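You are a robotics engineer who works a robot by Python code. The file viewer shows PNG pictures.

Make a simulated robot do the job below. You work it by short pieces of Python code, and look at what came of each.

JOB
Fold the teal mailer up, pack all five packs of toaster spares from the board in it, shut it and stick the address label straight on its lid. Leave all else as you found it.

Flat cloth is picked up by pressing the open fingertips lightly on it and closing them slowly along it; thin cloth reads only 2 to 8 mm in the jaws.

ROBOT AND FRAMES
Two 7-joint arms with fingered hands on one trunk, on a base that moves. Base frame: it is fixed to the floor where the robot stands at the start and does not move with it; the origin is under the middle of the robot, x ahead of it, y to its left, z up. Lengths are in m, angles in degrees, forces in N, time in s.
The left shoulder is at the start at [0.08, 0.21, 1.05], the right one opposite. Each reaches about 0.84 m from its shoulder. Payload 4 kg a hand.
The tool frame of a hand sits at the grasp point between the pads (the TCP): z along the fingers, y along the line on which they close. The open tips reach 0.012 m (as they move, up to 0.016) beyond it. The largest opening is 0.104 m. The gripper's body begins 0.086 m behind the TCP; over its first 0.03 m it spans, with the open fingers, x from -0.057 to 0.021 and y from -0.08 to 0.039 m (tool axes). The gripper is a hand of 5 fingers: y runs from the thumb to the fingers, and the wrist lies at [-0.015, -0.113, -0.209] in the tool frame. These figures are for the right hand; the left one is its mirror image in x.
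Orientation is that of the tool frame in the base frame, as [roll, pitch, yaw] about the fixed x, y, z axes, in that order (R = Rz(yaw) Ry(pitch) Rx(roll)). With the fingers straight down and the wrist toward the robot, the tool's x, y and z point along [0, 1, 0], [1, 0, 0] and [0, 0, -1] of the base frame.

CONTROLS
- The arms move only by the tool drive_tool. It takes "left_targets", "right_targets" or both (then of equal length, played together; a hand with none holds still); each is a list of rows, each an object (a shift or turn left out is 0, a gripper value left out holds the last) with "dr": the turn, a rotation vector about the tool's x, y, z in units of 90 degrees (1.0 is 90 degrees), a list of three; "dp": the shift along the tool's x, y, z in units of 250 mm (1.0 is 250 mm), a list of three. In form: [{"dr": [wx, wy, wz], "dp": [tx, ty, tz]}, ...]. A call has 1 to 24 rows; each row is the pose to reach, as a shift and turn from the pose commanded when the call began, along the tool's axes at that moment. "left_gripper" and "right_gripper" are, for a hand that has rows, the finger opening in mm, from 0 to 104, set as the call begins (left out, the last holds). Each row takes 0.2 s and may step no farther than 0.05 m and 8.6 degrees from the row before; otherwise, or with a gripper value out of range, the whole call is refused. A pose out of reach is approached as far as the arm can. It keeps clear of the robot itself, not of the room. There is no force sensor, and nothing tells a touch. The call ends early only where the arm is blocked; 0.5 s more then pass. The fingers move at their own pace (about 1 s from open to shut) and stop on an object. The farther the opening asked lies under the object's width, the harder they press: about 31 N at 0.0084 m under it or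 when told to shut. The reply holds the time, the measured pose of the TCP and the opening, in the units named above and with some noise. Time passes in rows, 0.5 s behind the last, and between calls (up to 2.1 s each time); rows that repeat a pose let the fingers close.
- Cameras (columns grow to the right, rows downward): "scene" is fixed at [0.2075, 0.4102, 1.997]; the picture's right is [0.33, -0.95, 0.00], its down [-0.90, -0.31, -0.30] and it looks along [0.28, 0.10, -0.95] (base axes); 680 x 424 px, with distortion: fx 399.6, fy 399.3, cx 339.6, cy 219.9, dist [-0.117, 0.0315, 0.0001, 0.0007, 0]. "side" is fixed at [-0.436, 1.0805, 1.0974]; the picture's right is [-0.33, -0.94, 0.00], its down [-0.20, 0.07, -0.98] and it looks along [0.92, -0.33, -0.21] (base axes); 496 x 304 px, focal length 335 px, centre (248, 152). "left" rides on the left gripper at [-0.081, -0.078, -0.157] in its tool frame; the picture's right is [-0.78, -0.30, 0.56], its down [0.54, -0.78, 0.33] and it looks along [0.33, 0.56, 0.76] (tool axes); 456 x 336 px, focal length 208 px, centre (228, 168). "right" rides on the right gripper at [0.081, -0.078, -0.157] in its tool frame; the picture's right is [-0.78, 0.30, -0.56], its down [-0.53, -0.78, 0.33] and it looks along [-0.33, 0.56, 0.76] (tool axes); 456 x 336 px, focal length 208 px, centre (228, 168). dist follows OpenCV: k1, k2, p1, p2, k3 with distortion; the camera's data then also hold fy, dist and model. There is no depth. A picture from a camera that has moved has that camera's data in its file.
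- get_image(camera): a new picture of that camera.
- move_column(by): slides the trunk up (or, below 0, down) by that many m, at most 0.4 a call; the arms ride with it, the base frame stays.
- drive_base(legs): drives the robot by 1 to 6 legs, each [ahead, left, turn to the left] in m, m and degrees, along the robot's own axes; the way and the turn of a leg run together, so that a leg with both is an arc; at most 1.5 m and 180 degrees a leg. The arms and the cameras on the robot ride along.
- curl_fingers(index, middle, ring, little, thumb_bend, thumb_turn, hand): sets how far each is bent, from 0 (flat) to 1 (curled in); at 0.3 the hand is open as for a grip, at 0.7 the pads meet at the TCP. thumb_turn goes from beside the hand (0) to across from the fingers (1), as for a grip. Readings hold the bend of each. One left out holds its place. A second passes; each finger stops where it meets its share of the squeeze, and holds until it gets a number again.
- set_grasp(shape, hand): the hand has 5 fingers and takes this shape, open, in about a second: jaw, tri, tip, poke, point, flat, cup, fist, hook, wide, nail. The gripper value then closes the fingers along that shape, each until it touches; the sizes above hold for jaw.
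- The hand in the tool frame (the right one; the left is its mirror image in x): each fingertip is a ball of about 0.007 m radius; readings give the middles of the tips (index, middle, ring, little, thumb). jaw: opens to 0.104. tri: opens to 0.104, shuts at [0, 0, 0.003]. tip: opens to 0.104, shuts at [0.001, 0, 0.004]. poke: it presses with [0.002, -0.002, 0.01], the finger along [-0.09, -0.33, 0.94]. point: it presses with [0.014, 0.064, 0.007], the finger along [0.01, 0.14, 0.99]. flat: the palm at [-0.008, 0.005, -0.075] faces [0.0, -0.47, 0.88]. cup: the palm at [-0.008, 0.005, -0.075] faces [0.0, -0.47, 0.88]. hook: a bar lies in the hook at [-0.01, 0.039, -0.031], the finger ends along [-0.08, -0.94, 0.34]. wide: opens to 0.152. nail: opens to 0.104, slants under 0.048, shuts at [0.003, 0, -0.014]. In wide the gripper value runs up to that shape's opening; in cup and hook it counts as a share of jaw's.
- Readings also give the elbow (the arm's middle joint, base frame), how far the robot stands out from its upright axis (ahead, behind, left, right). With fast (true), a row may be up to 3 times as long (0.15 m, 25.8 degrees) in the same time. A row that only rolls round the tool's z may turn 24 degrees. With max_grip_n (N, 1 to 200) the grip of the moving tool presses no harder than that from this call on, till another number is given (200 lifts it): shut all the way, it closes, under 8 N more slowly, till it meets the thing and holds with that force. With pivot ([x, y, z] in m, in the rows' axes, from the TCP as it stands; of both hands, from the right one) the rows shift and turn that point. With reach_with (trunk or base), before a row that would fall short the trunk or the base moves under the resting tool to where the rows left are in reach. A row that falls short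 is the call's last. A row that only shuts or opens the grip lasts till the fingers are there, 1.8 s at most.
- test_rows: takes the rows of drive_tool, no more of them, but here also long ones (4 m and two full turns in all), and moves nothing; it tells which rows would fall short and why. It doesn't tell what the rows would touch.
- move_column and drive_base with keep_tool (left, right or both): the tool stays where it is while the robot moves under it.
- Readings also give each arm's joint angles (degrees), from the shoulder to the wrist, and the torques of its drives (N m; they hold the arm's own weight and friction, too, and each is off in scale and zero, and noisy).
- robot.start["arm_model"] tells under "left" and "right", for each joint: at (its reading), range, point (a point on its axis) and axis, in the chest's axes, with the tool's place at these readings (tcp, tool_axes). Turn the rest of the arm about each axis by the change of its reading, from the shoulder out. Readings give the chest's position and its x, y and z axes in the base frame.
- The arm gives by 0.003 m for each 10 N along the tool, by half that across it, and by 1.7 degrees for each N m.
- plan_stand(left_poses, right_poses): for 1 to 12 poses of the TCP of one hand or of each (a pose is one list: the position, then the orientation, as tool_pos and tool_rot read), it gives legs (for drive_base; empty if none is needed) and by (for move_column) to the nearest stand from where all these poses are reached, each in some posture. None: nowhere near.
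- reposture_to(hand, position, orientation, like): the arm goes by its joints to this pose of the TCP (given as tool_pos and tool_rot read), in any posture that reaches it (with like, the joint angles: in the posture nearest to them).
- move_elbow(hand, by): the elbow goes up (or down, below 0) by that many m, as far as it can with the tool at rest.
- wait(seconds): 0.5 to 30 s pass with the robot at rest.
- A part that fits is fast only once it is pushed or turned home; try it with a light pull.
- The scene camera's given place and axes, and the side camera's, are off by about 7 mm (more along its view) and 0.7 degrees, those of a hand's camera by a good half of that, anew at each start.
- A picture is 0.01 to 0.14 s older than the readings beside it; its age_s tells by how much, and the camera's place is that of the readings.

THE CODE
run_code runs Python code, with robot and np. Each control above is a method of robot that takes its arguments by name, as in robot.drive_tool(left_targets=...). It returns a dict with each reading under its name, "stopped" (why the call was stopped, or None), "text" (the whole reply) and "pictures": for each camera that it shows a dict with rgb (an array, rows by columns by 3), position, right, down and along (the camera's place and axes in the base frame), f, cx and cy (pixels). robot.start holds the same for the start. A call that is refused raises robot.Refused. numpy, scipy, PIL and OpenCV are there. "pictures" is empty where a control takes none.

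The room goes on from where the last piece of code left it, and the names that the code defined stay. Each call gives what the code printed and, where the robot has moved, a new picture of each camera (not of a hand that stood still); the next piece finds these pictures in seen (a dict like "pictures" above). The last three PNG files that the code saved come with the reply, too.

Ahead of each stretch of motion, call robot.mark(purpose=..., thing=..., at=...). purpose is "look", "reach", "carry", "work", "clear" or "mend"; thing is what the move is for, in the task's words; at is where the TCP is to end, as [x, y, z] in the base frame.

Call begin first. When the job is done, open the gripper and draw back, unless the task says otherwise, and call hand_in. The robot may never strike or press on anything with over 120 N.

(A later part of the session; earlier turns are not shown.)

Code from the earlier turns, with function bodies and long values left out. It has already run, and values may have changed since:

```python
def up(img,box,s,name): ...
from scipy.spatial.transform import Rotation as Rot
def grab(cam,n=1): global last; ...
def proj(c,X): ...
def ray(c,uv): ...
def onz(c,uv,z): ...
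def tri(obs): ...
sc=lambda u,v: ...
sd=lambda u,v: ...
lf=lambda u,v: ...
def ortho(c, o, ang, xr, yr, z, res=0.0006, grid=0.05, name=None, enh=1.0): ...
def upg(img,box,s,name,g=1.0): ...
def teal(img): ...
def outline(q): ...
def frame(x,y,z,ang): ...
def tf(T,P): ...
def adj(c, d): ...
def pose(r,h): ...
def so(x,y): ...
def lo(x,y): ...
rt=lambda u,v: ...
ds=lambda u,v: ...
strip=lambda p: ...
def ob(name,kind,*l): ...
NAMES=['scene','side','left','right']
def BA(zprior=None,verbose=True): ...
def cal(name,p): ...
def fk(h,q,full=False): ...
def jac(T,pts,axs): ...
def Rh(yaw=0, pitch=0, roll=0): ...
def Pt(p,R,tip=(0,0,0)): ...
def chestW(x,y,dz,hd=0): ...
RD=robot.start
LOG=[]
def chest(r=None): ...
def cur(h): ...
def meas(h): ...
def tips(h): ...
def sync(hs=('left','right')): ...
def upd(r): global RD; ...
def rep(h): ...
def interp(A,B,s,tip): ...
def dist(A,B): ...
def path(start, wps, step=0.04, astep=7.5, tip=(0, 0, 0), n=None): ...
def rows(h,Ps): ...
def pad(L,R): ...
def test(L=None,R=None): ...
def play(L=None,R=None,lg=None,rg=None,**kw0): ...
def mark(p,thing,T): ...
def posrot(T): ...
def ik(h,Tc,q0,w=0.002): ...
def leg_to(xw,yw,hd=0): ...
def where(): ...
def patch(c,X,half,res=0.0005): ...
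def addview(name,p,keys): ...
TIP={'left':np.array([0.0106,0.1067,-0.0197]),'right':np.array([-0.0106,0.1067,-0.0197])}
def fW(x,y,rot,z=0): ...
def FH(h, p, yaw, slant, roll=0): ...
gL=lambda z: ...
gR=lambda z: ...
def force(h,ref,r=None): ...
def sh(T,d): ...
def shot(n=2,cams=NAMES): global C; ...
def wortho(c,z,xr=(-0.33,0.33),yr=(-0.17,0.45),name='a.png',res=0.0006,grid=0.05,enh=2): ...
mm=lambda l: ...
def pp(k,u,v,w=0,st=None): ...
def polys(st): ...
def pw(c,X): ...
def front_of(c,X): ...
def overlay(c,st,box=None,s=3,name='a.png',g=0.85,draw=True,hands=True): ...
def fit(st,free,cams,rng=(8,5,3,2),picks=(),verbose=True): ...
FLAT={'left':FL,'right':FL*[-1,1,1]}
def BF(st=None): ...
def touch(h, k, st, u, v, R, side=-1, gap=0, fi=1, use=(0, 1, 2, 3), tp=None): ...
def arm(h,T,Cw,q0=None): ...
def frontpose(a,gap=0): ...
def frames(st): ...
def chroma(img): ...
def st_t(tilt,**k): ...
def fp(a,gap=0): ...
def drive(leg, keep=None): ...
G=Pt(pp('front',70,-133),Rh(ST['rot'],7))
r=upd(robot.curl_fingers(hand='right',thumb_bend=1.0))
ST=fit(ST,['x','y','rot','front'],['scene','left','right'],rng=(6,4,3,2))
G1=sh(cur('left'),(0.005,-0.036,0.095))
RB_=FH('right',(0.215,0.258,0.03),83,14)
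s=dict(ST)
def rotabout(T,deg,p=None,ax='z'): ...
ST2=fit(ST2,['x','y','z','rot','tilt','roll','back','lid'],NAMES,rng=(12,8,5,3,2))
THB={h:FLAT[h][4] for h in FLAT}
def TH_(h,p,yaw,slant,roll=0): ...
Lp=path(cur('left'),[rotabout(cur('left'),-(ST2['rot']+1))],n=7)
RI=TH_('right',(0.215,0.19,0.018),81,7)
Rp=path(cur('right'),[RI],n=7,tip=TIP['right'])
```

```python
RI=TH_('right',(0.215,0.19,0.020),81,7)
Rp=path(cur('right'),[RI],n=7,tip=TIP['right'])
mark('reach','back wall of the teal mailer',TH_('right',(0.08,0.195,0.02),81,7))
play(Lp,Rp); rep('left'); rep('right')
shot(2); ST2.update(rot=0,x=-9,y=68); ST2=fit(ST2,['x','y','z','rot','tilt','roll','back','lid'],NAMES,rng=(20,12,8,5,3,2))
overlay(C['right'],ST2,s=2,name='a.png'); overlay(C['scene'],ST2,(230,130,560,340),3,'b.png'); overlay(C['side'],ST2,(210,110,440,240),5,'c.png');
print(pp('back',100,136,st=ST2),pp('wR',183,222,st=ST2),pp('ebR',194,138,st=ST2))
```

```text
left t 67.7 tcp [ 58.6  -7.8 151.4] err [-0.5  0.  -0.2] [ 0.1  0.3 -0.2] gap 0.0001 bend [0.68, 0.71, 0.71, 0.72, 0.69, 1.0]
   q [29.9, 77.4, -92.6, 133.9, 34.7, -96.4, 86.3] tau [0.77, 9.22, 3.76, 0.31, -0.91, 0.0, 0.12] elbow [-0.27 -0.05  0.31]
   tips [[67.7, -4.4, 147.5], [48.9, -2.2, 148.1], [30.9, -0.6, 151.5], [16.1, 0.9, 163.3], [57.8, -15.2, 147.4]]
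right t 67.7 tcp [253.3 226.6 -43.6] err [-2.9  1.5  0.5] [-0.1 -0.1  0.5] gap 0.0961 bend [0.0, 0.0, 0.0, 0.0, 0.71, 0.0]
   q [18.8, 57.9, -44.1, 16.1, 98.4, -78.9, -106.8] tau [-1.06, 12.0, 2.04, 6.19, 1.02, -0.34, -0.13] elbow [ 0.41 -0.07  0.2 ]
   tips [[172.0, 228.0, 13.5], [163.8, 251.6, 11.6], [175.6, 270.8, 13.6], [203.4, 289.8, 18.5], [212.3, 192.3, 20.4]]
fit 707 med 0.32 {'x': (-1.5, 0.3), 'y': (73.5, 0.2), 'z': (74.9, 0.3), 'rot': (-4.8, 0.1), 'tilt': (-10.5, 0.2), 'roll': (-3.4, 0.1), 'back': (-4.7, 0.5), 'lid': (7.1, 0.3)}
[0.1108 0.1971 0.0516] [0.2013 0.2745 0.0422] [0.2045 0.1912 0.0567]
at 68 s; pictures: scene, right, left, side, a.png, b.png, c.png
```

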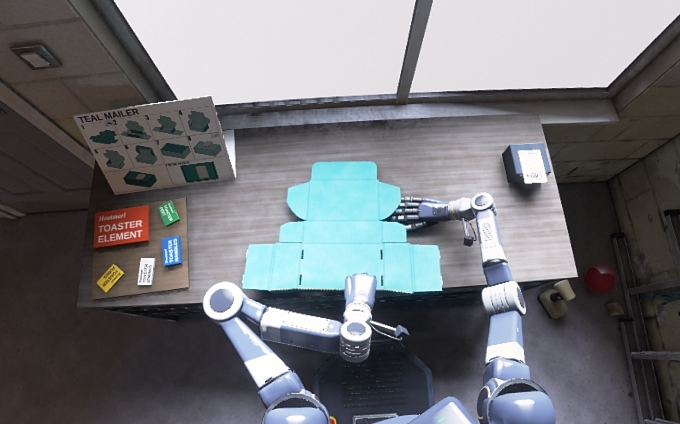

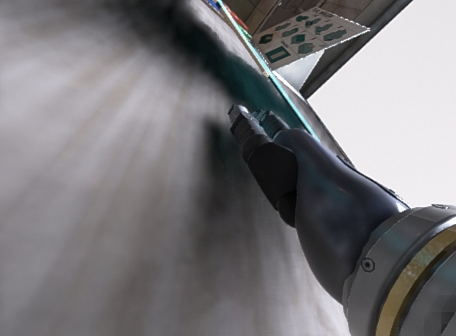

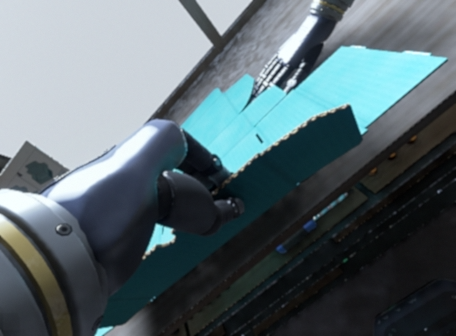

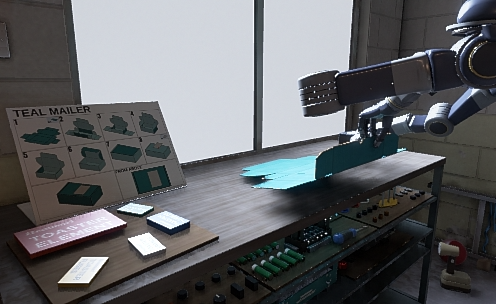

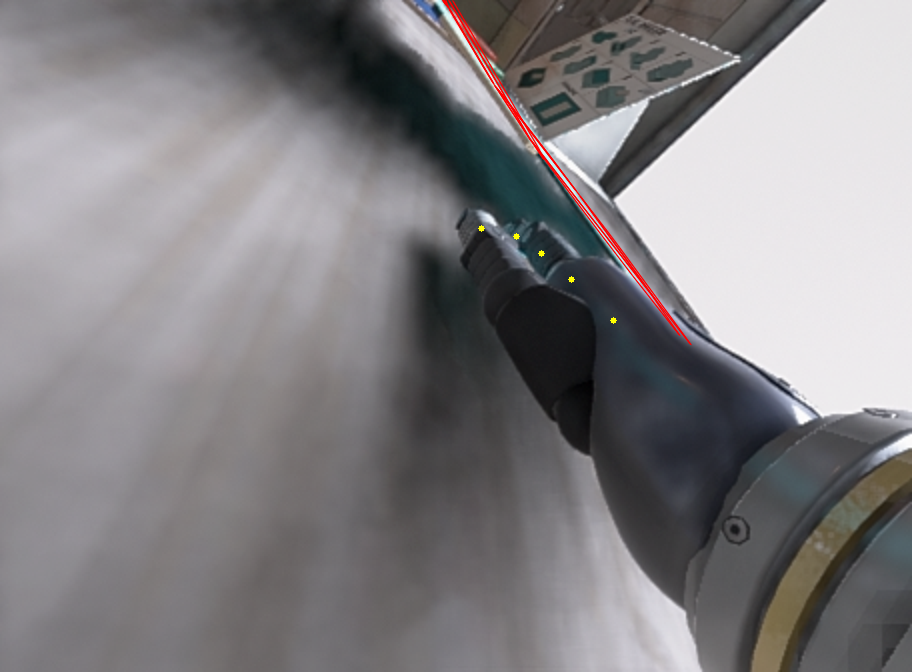

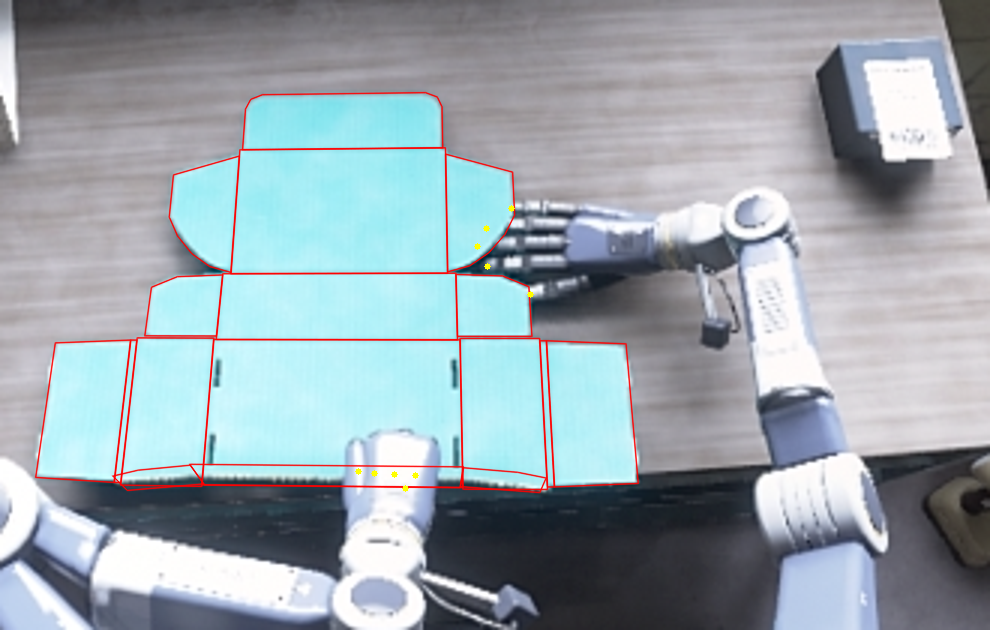

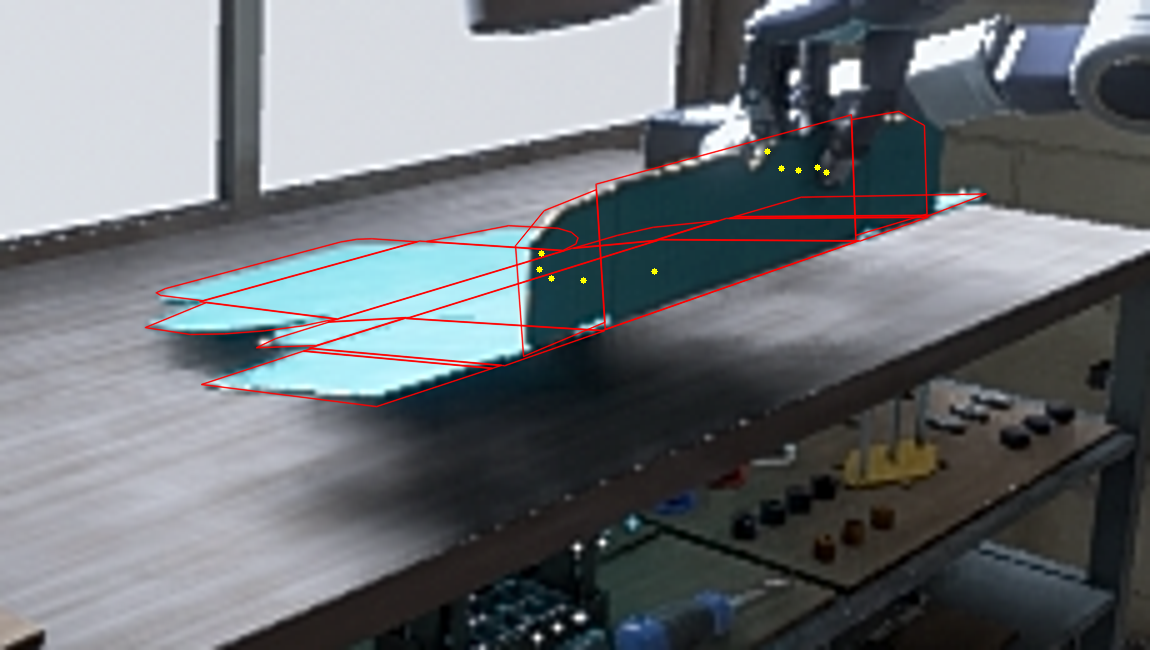

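```python
RI=TH_('right',(0.110,0.199,0.020),80,7)
Rp=path(cur('right'),[RI],step=0.02,tip=TIP['right'])
mark('reach','back wall of the teal mailer',RI)
play(None,Rp)
G2=sh(cur('left'),(0,-0.008,-0.094))
mark('carry','teal mailer',G2)
play(path(cur('left'),[G2],step=0.018)); rep('left'); rep('right')
shot(2); ST2.update(z=10,tilt=7,roll=0,back=5,lid=0,y=68,front=78); ST2=fit(ST2,['x','y','z','rot','tilt','roll','back','lid','wR'],NAMES,rng=(20,12,8,5,3,2))
overlay(C['left'],ST2,s=2,name='a.png'); overlay(C['scene'],ST2,(230,130,560,340),3,'b.png'); overlay(C['side'],ST2,(210,110,440,240),5,'c.png');
```

```text
left t 71.2 tcp [ 58.5 -17.   55.7] err [-0.6 -1.2 -1.9] [-0.1  0.3  0. ] gap 0.0001 bend [0.7, 0.71, 0.72, 0.72, 0.69, 1.0]
   q [32.8, 67.9, -116.1, 128.6, 12.6, -87.3, 93.6] tau [-0.01, 8.51, 3.24, 2.18, -0.76, -0.25, 0.14] elbow [-0.27 -0.06  0.26]
   tips [[66.7, -12.9, 52.2], [48.3, -11.6, 53.0], [31.9, -12.4, 56.2], [16.0, -8.4, 67.6], [57.7, -24.4, 51.7]]
right t 71.2 tcp [149.2 234.6 -43.9] err [-2.6  1.3  0.2] [-0.1 -0.3  0.1] gap 0.0961 bend [0.0, 0.0, 0.0, 0.0, 0.71, 0.0]
   q [11.1, 54.5, -45.9, 24.8, 99.1, -67.4, -96.5] tau [-0.88, 11.94, 2.24, 7.03, 1.08, -0.24, -0.07] elbow [ 0.38 -0.08  0.18]
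   tips [[67.7, 238.0, 12.9], [60.3, 260.9, 12.0], [72.4, 280.7, 13.0], [100.7, 299.0, 18.1], [107.1, 201.4, 19.9]]
fit 710 med 0.42 {'x': (-9.2, 0.3), 'y': (69.3, 0.2), 'z': (12.2, 0.3), 'rot': (-0.2, 0.1), 'tilt': (12.7, 0.2), 'roll': (-0.5, 0.1), 'back': (-3.2, 0.6), 'lid': (1.0, 0.4), 'wR': (3.3, 0.4)}
at 71 s; pictures: scene, right, left, side, a.png, b.png, c.png
```

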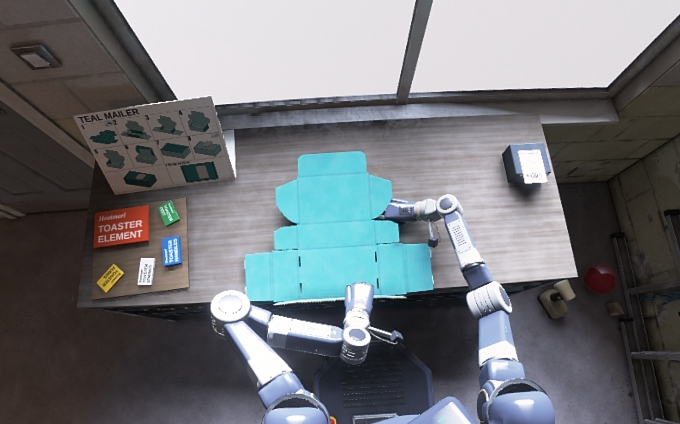

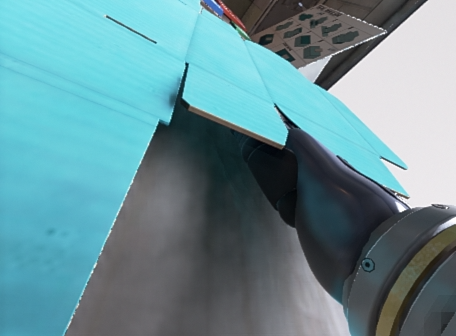

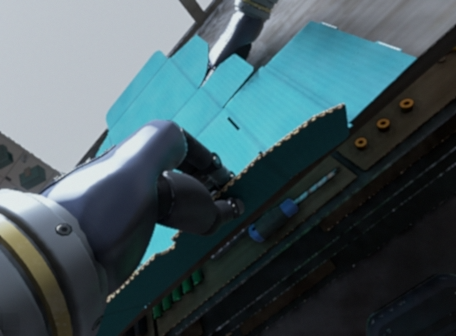

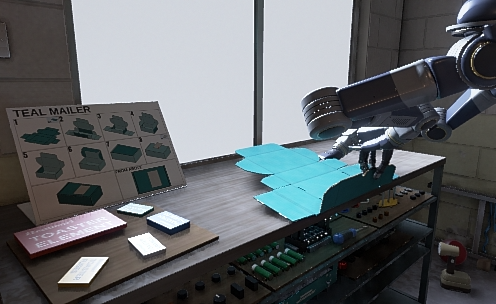

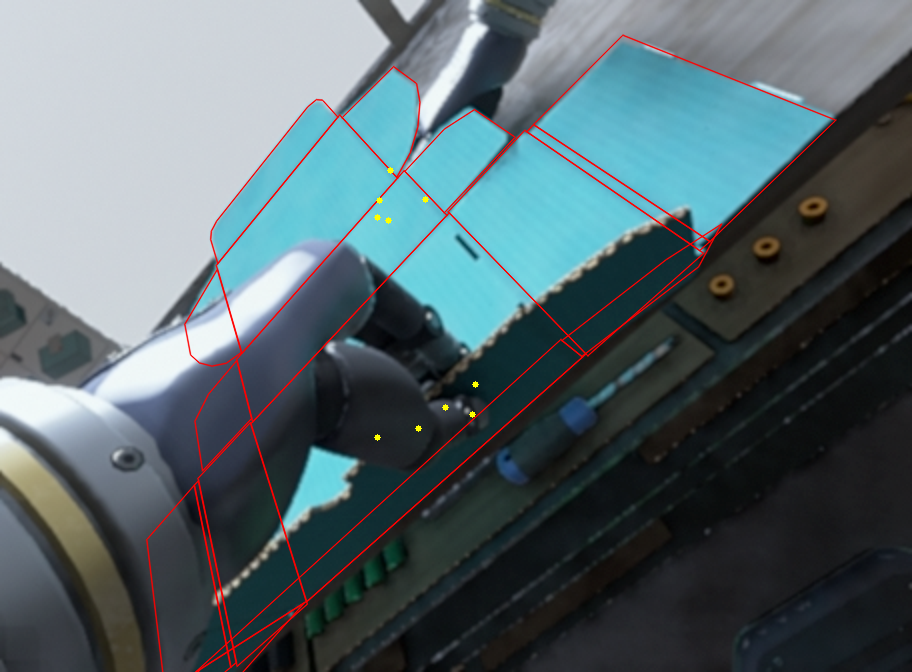

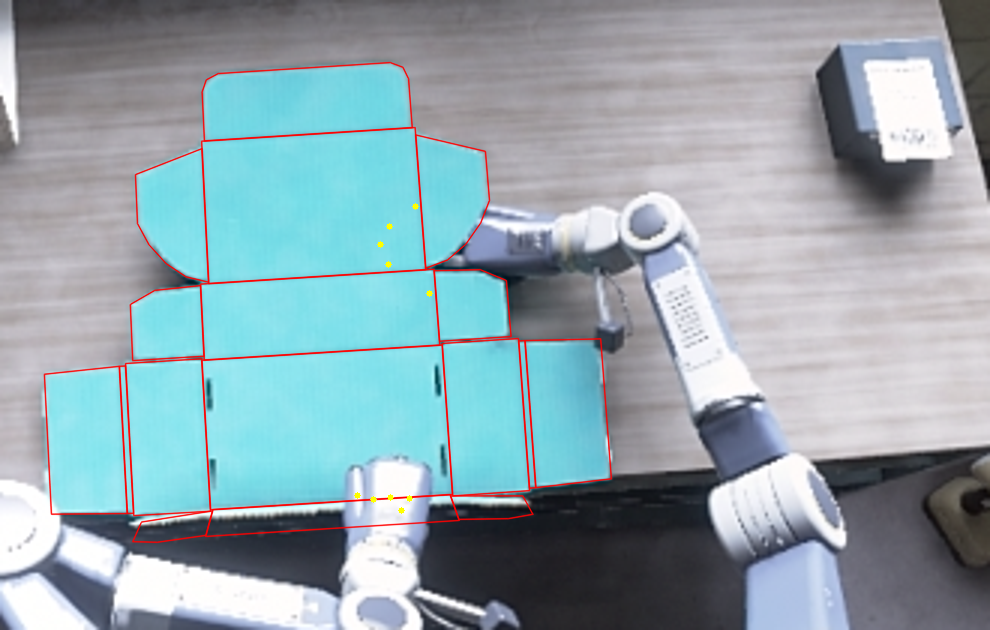

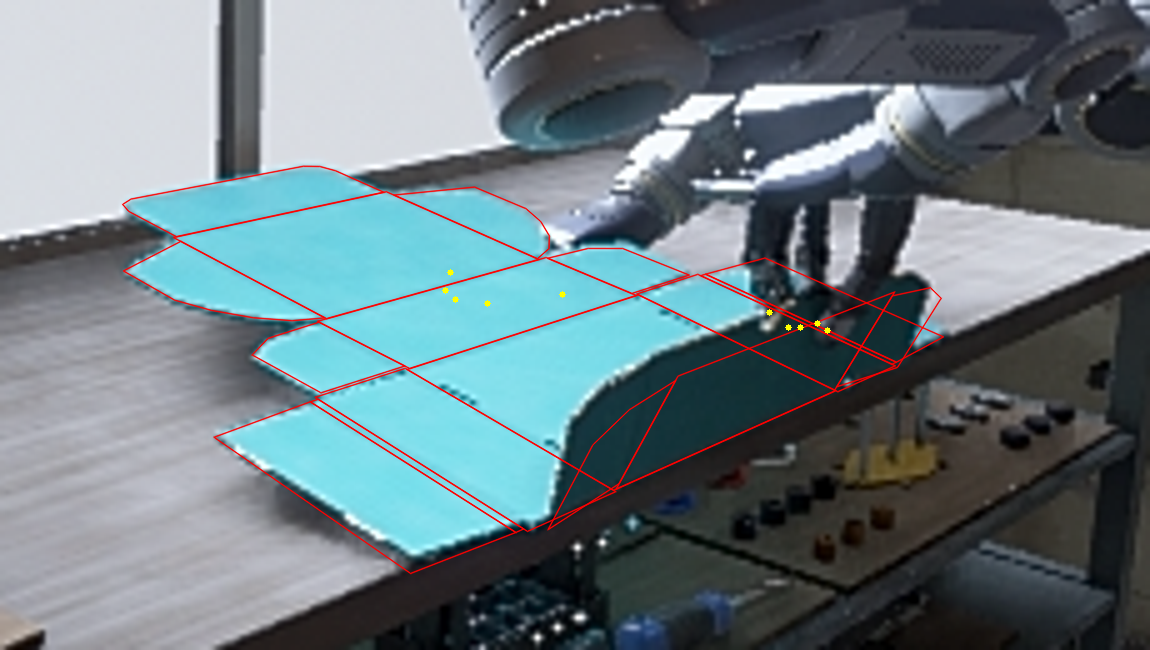

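```python
H1=Pt((0.056,0.0,0.050),Rh(0,2,-3)); H2=Pt((0.056,0.026,0.022),Rh(0,-1,-5)); H3=sh(H2,(0,0,-0.014))
Lp=[cur('left')]*1+path(cur('left'),[H1,H2,(H3,0.005)],step=0.012)
RI=TH_('right',(0.090,0.202,0.020),84,7)
Rp=path(cur('right'),[RI],n=len(Lp),tip=TIP['right'])
mark('work','base of the teal mailer',H3)
play(Lp,Rp,lg=70,max_grip_n=200); rep('left'); rep('right')
shot(2); ST2.update(z=0,tilt=0,roll=0,back=18,lid=2,wR=8,front=82); ST2=fit(ST2,['x','y','rot','back','lid','wR','ebR'],NAMES,rng=(20,12,8,5,3,2))
overlay(C['left'],ST2,s=2,name='a.png'); overlay(C['right'],ST2,s=2,name='b.png'); overlay(C['side'],ST2,(210,110,440,240),5,'c.png');
```

```text
left t 73.6 tcp [53.3 28.2 16.7] err [-2.7  2.2  8.7] [1.3 0.4 0. ] gap 0.0629 bend [0.45, 0.5, 0.5, 0.5, 0.45, 0.99]
   q [35.2, 63.5, -111.3, 115.7, 19.0, -80.6, 94.9] tau [-0.79, 3.96, -1.63, -0.76, 1.58, 0.22, 0.13] elbow [-0.28 -0.08  0.24]
   tips [[57.8, 67.5, 13.0], [42.1, 62.9, 14.2], [26.4, 61.2, 14.9], [10.2, 63.8, 25.7], [55.0, -12.4, 13.2]]
right t 73.6 tcp [128.8 237.3 -47. ] err [-0.6 -1.9 -2.9] [ 0.1 -0.2  0.3] gap 0.0961 bend [0.01, 0.0, 0.0, 0.0, 0.71, 0.0]
   q [2.5, 60.5, -42.8, 9.3, 102.1, -70.8, -105.3] tau [-1.89, 15.15, 3.02, 10.2, 2.09, -0.47, 0.09] elbow [ 0.34 -0.05  0.21]
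   tips [[47.2, 233.7, 9.9], [36.9, 257.1, 9.2], [48.9, 277.5, 10.1], [75.7, 297.9, 15.2], [88.9, 199.9, 16.5]]
fit 649 med 0.6 {'x': (-22.7, 0.3), 'y': (68.6, 0.1), 'rot': (1.8, 0.0), 'back': (25.5, 0.2), 'lid': (-3.8, 0.3), 'wR': (7.7, 0.3), 'ebR': (12.7, 0.3)}
at 74 s; pictures: scene, right, left, side, a.png, b.png, c.png
```

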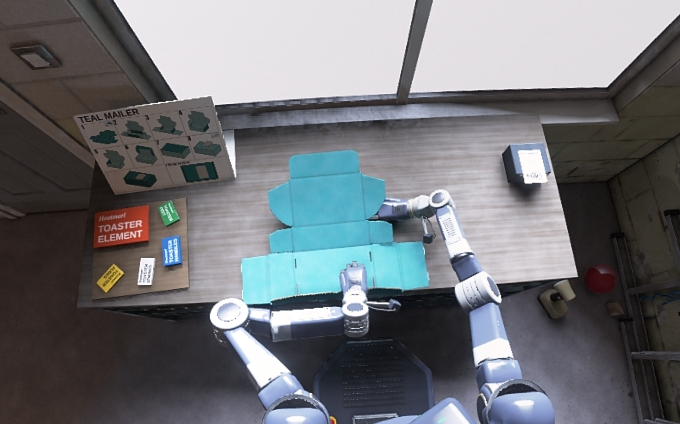

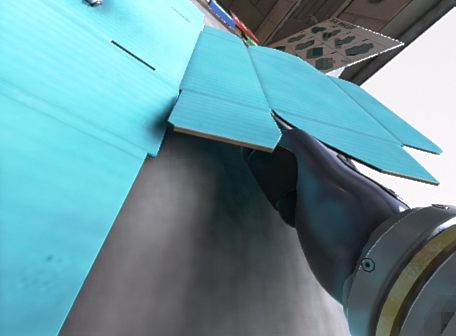

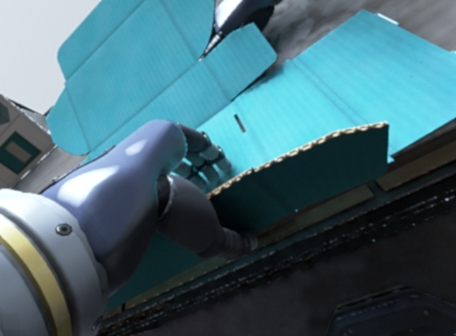

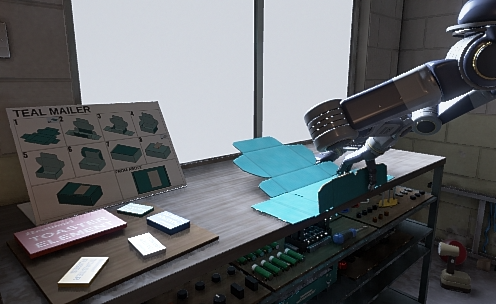

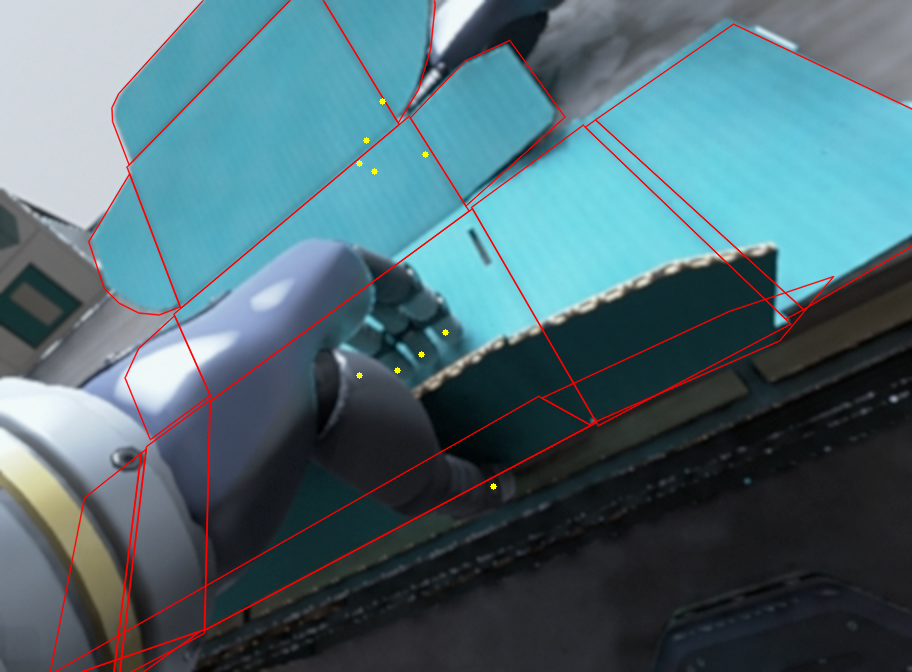

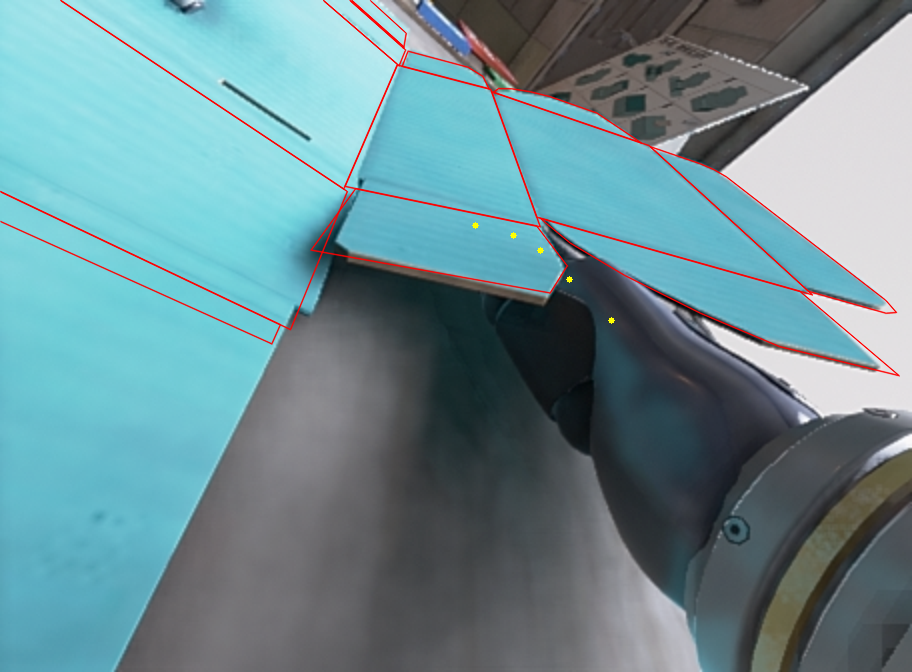

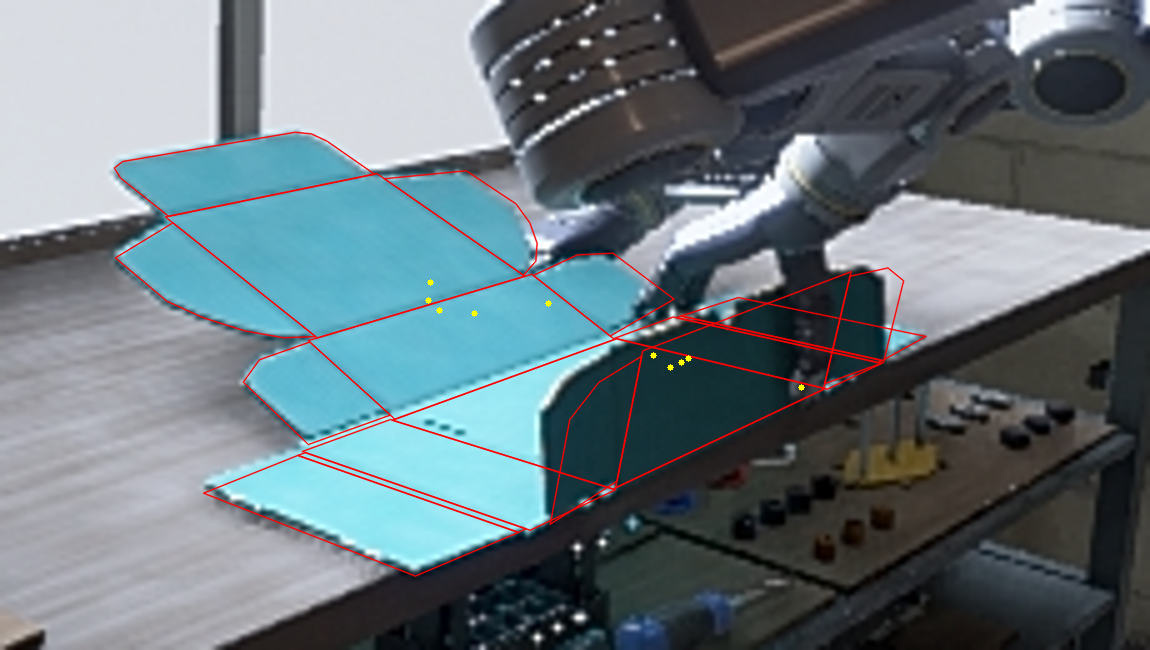

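```python
print(force('left',LOG[-2]),force('right',LOG[-2]))
ST={**ST2,'tilt':0,'z':0,'roll':0,'front':95}
def bp(a,gap=0.0017,u=101,r=58,st=None):
    st=st or ST; s=np.clip((a-25)/100,0,1)
    return touch('right','back',{**st,'back':a},u,76+r,Rh(st['rot']+82+6*s,28-(7+15*s)),gap=gap,fi=4,use=(4,))
Rp=[bp(30,u=110),bp(37,u=105)]+[bp(a) for a in(45,54,63,72,81,90)]
for P in Rp[::2]: print(np.round(tf(P,FLAT['right'][[1,4]])*1000).tolist())
mark('work','back wall of the teal mailer',Rp[-1])
play(None,Rp); rep('left'); rep('right')
shot(2); ST.update(back=85,lid=0,wR=0,ebR=8); ST=fit(ST,['x','y','rot','back','lid','wR','ebR','front'],NAMES,rng=(20,12,8,5,3,2))
overlay(C['left'],ST,s=2,name='a.png'); overlay(C['right'],ST,s=2,name='b.png'); overlay(C['side'],ST,(210,60,440,240),5,'c.png');
```

```text
[-3.2 -1.7 19.6] [ 2.2 -0.1 -5.6]
[[32.0, 260.0, 13.0], [83.0, 203.0, 21.0]]
[[22.0, 252.0, 24.0], [74.0, 195.0, 35.0]]
[[22.0, 238.0, 35.0], [75.0, 182.0, 48.0]]
[[22.0, 221.0, 40.0], [75.0, 166.0, 56.0]]
left t 75.7 tcp [54.  28.7 14.7] err [-2.   2.7  6.7] [1.3 0.5 0. ] gap 0.0637 bend [0.45, 0.5, 0.5, 0.5, 0.44, 0.99]
   q [35.1, 63.2, -111.8, 115.3, 18.5, -80.5, 95.1] tau [-0.53, 4.95, -0.25, 0.33, 1.24, 0.57, 0.16] elbow [-0.28 -0.08  0.24]
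   tips [[60.0, 69.1, 11.7], [42.4, 62.3, 12.5], [27.0, 61.7, 13.0], [10.8, 64.3, 23.7], [55.0, -12.7, 11.2]]
right t 75.7 tcp [120.4 199.4   0.2] err [-2.5  3.  -0.9] [ 0.1 -0.5 -0.2] gap 0.0001 bend [0.0, 0.01, 0.0, 0.0, 0.32, 0.0]
   q [14.3, 55.6, -55.6, 44.8, 89.4, -70.1, -77.3] tau [-2.12, 9.81, 2.69, 8.32, 1.3, -0.72, -0.14] elbow [ 0.39 -0.07  0.2 ]
   tips [[29.5, 191.3, 43.6], [20.7, 214.8, 39.2], [29.8, 235.6, 42.0], [54.3, 257.4, 51.3], [71.2, 161.9, 56.7]]
fit 544 med 0.47 {'x': (-23.5, 0.2), 'y': (66.4, 0.1), 'rot': (3.1, 0.0), 'back': (86.9, 0.2), 'lid': (1.6, 0.4), 'wR': (4.3, 0.3), 'ebR': (5.0, 0.2), 'front': (73.1, 0.4)}
at 76 s; pictures: scene, right, side, a.png, b.png, c.png
```

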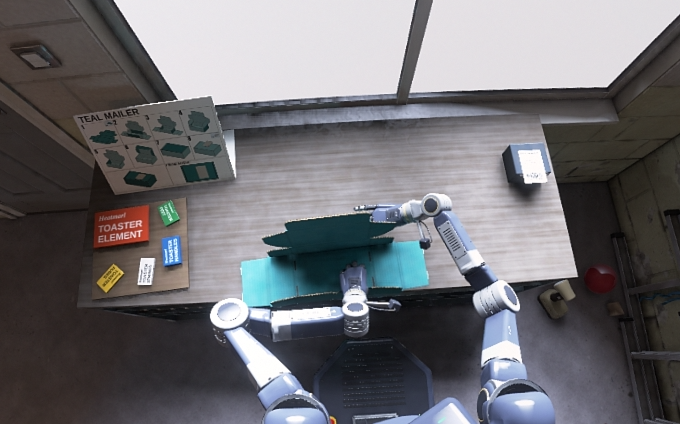

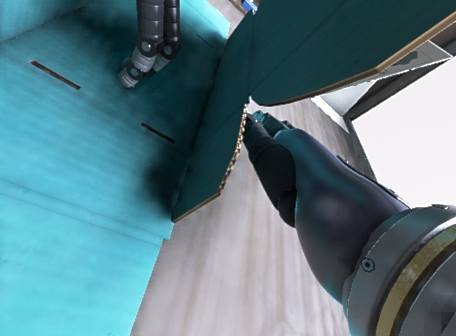

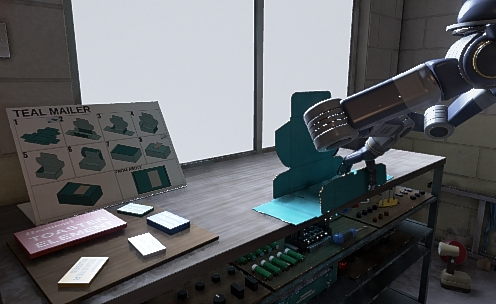

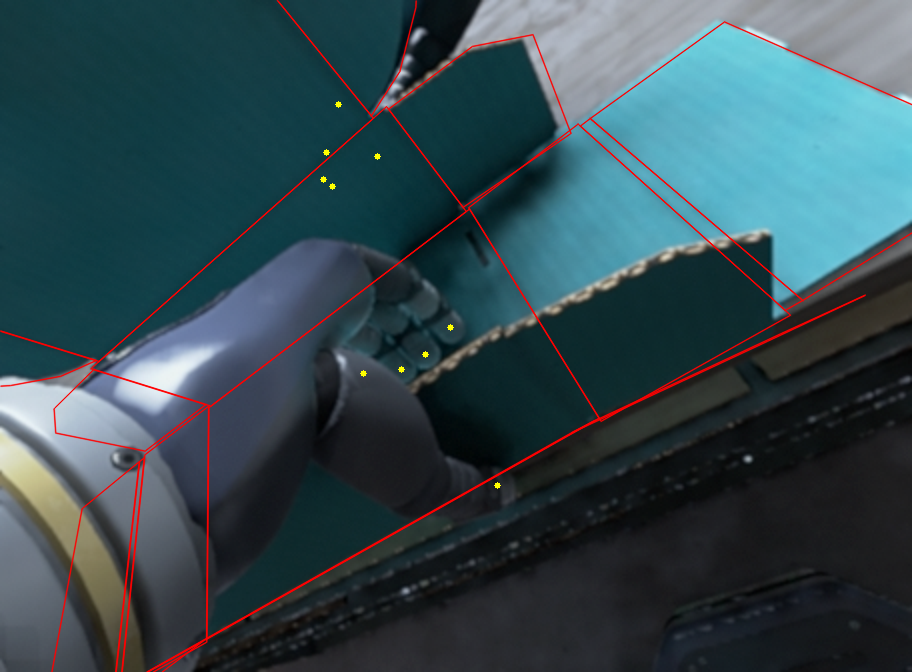

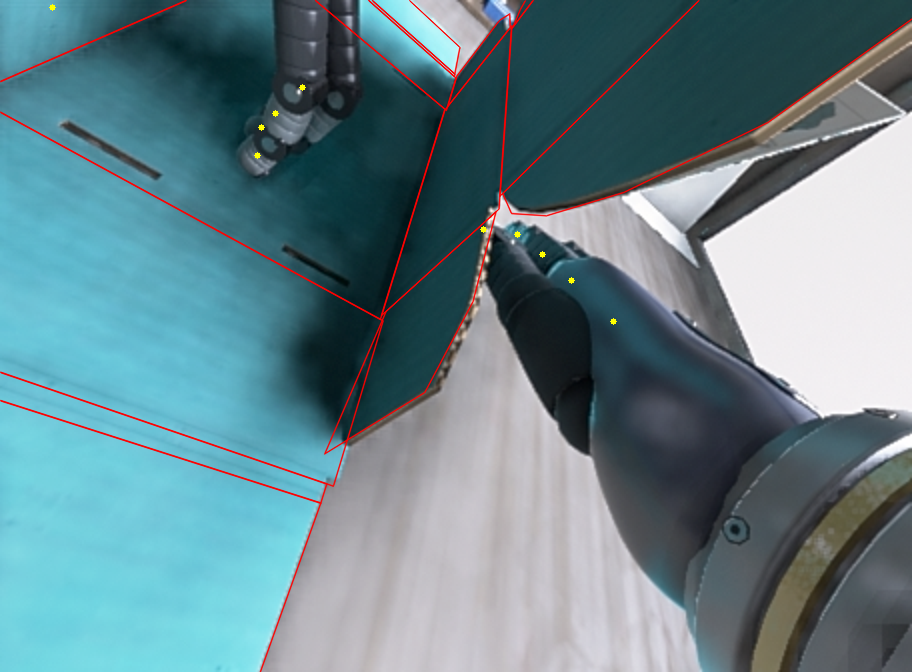

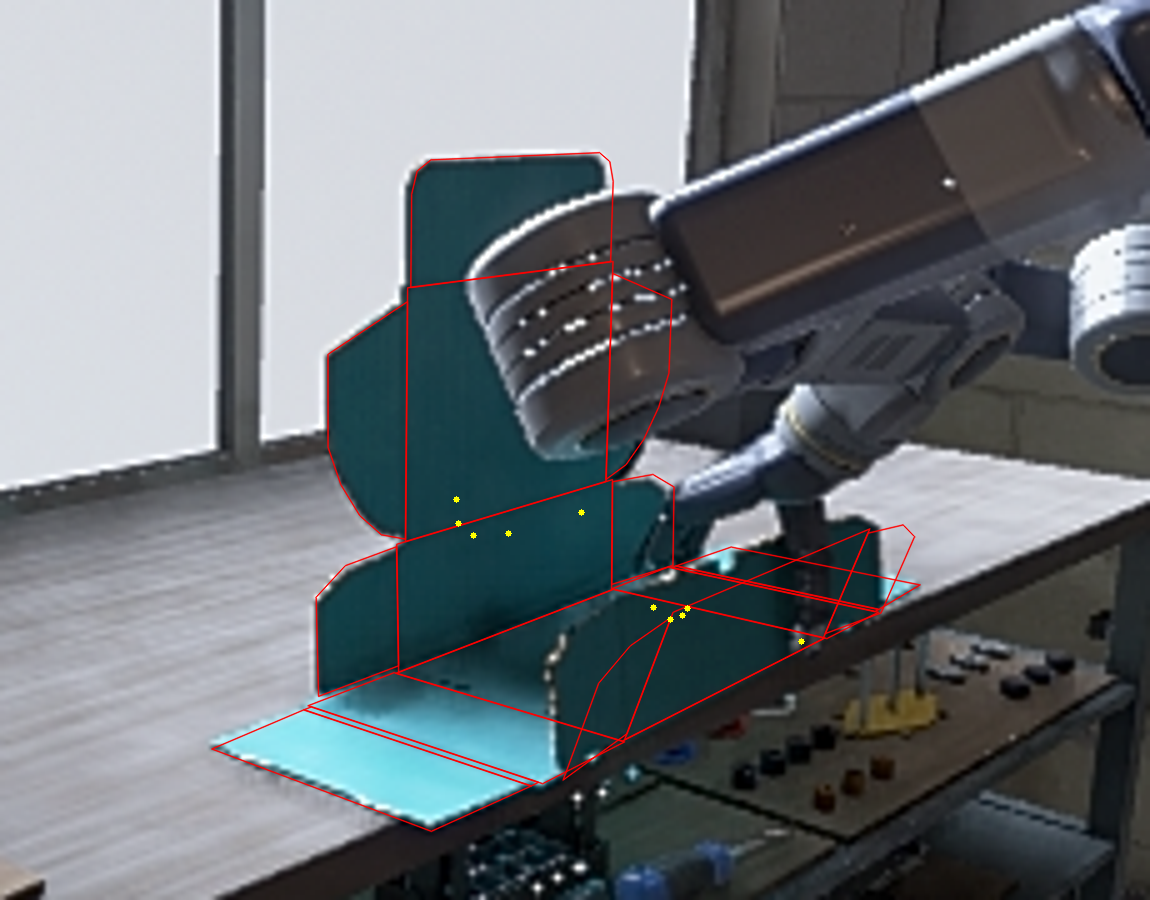

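```python
ST['front']=98; R90=dict(RD)
Rp=[bp(a,0.001) for a in(97,104,111,117,122,126)]
mark('work','back wall of the teal mailer',Rp[-1])
play(None,Rp); rep('left'); rep('right'); print(force('left',R90),force('right',R90))
shot(2); ST.update(back=120,lid=0,wR=0,ebR=0); ST=fit(ST,['x','y','rot','back','lid'],NAMES,rng=(12,8,5,3,2))
overlay(C['left'],ST,s=2,name='a.png',g=.7); overlay(C['right'],ST,s=2,name='b.png',g=.7); overlay(C['side'],ST,(210,60,440,240),5,'c.png',g=.7);
```

```text
left t 77.5 tcp [54.  28.4 14.7] err [-2.   2.4  6.7] [1.3 0.5 0. ] gap 0.0635 bend [0.45, 0.5, 0.5, 0.5, 0.44, 0.99]
   q [35.1, 63.2, -111.8, 115.2, 18.6, -80.4, 95.1] tau [-0.49, 4.83, -0.33, 0.29, 1.23, 0.59, 0.18] elbow [-0.28 -0.08  0.24]
   tips [[60.0, 68.9, 11.7], [42.4, 62.0, 12.5], [27.0, 61.4, 13.0], [10.8, 64.1, 23.7], [55.0, -12.9, 11.2]]
right t 77.5 tcp [120.6 164.    1.5] err [-3.9  1.1  1.9] [-0.2 -0.1 -0.3] gap 0.0001 bend [0.0, 0.01, 0.0, 0.0, 0.7, 0.0]
   q [17.5, 53.8, -59.4, 54.6, 84.2, -72.7, -71.1] tau [-1.98, 9.47, 2.72, 5.92, 0.69, -0.48, -0.3] elbow [ 0.4  -0.08  0.19]
   tips [[26.9, 150.7, 37.1], [17.2, 173.6, 31.7], [24.8, 194.9, 35.1], [47.0, 218.2, 46.2], [70.8, 120.2, 55.0]]
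[-0.  -0.   0.3] [ 1.1 -3.7  4.1]
fit 433 med 0.81 {'x': (-23.5, 0.2), 'y': (67.5, 0.2), 'rot': (3.4, 0.1), 'back': (127.9, 0.3), 'lid': (3.0, 0.5)}
at 77 s; pictures: scene, right, side, a.png, b.png, c.png
```

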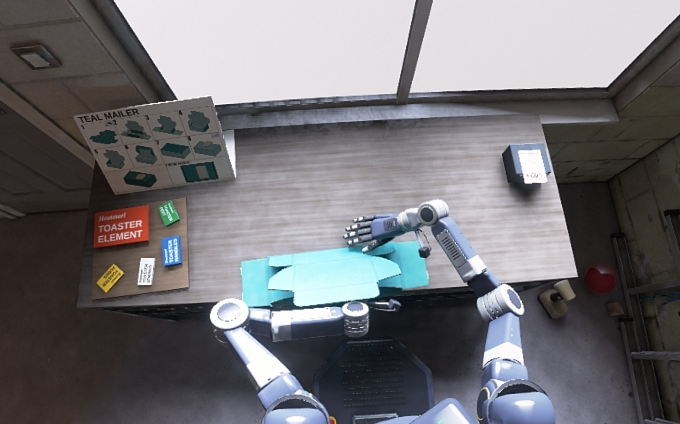

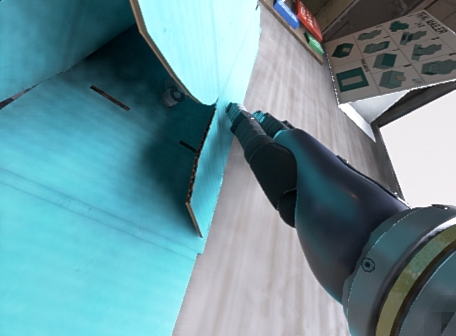

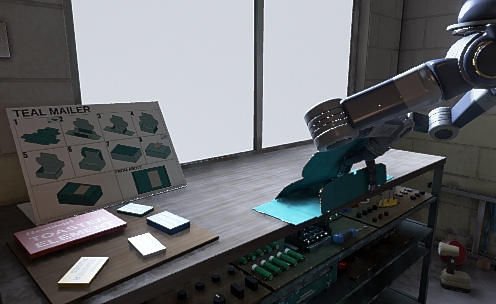

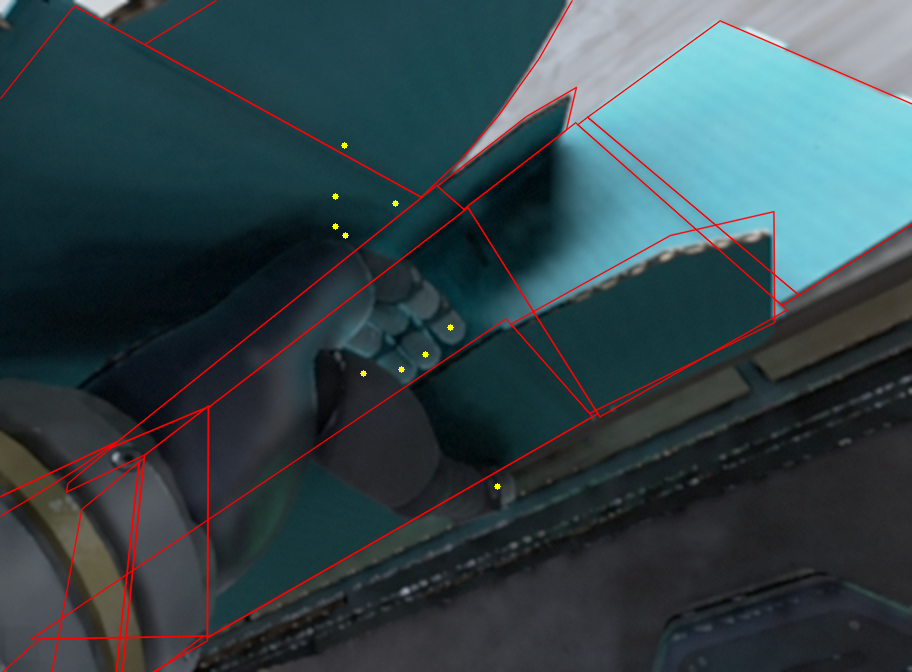

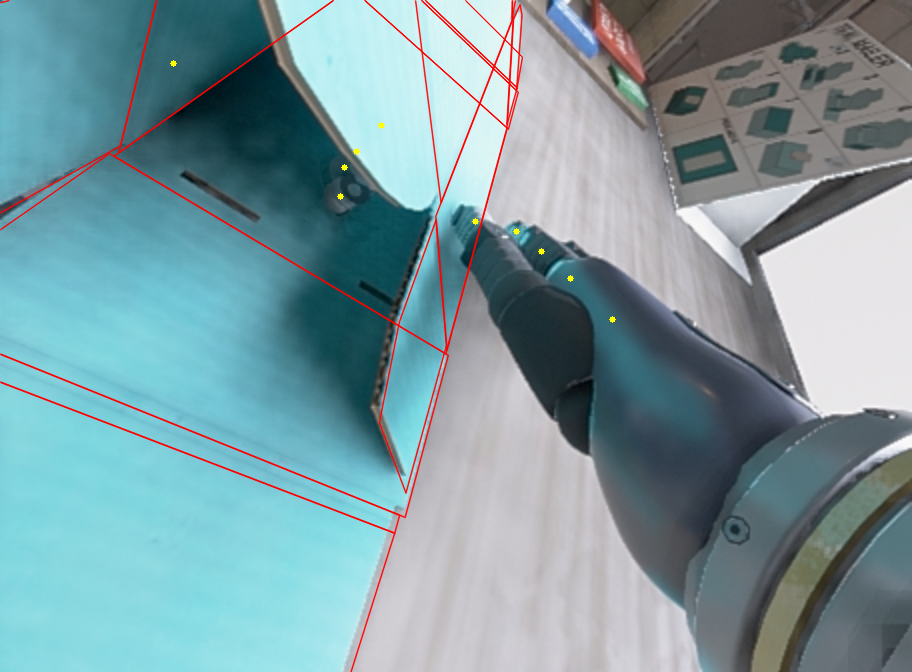

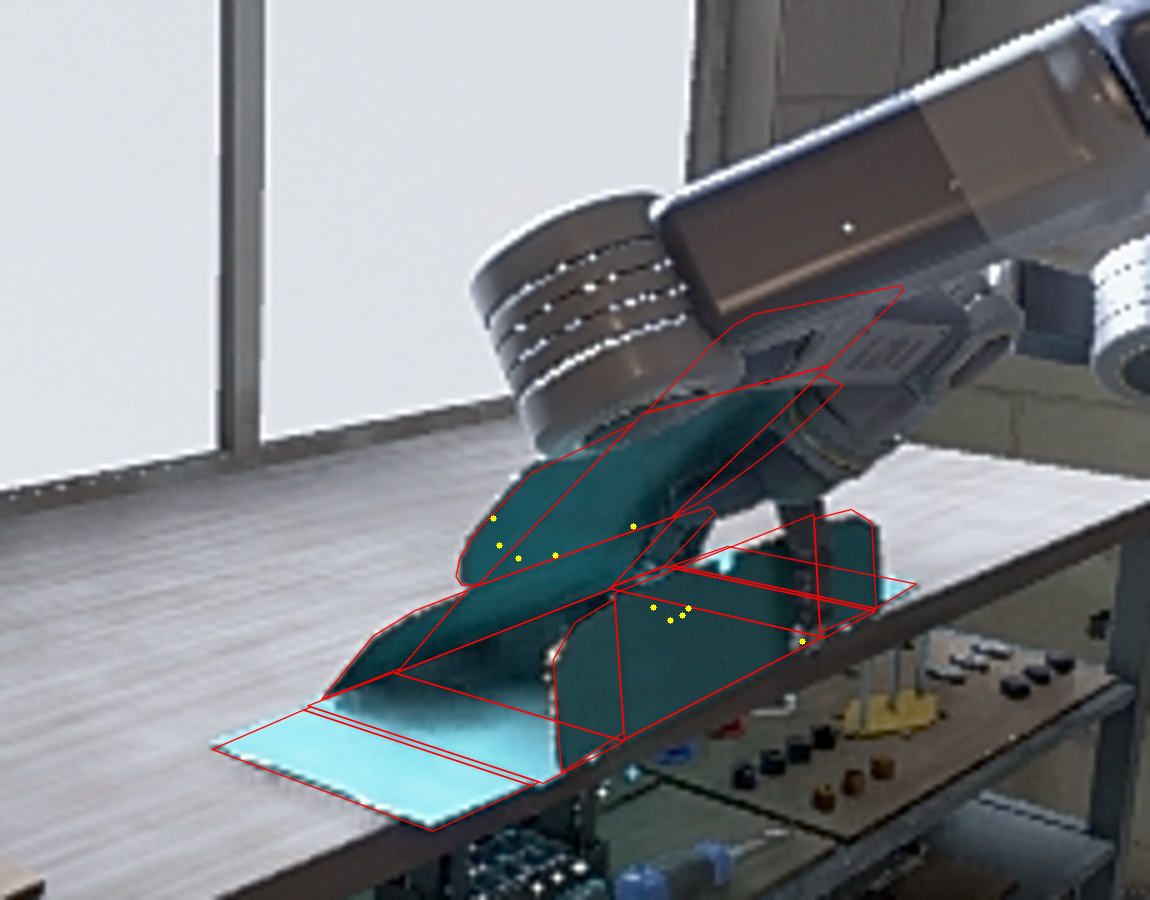

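```python
Rp=[bp(a,0.001) for a in(130,133)]
mark('work','back wall of the teal mailer',Rp[-1])
play(None,Rp); print(force('left',R90),force('right',R90))
shot(1); s1=fit({**ST,'back':134,'lid':-2},['x','y','rot','back','lid','tuck'],NAMES,rng=(12,8,5,3,2))
overlay(C['right'],s1,s=2,name='a.png',g=.7)
upd(robot.wait(seconds=8))
def bp2(a,gap=0.002):
    return touch('right','back',{**ST,'back':a},101,76+58,Rh(ST['rot']+87,28-20),gap=gap,fi=4,use=(4,))
Rp=[bp2(a) for a in(124,113,101,89,77,65)]
mark('clear','back wall of the teal mailer',Rp[-1])
play(None,Rp); rep('right')
shot(2); ST.update(back=82,lid=0); ST=fit(ST,['x','y','rot','back','lid','wR','ebR'],NAMES,rng=(20,12,8,5,3,2))
overlay(C['right'],ST,s=2,name='b.png',g=.7); overlay(C['side'],ST,(210,60,440,240),5,'c.png',g=.7);
```

```text
[-1.3 -0.8  0.7] [ 4.1 -4.1  8.4]
fit 414 med 0.71 {'x': (-23.5, 0.2), 'y': (67.1, 0.2), 'rot': (3.3, 0.1), 'back': (130.1, 0.2), 'lid': (-2.2, 0.5), 'tuck': (8.0, 1.1)}
right t 88.8 tcp [117.  224.7  -6.7] err [-2.3  0.6 -0.9] [ 0.  -0.2  0.2] gap 0.0001 bend [0.0, 0.01, 0.0, 0.0, 0.7, 0.0]
   q [5.1, 62.8, -53.7, 27.1, 92.0, -72.3, -85.9] tau [-0.82, 12.35, 2.38, 6.51, 0.85, -0.02, -0.1] elbow [ 0.35 -0.04  0.22]
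   tips [[24.5, 211.6, 31.9], [14.7, 234.6, 27.0], [22.5, 255.9, 30.1], [45.2, 279.0, 40.6], [67.5, 184.8, 47.7]]
fit 533 med 0.6 {'x': (-23.4, 0.2), 'y': (66.4, 0.1), 'rot': (3.1, 0.0), 'back': (64.8, 0.3), 'lid': (2.7, 0.5), 'wR': (6.8, 0.4), 'ebR': (6.2, 0.3)}
at 89 s; pictures: scene, right, side, a.png, b.png, c.png
```

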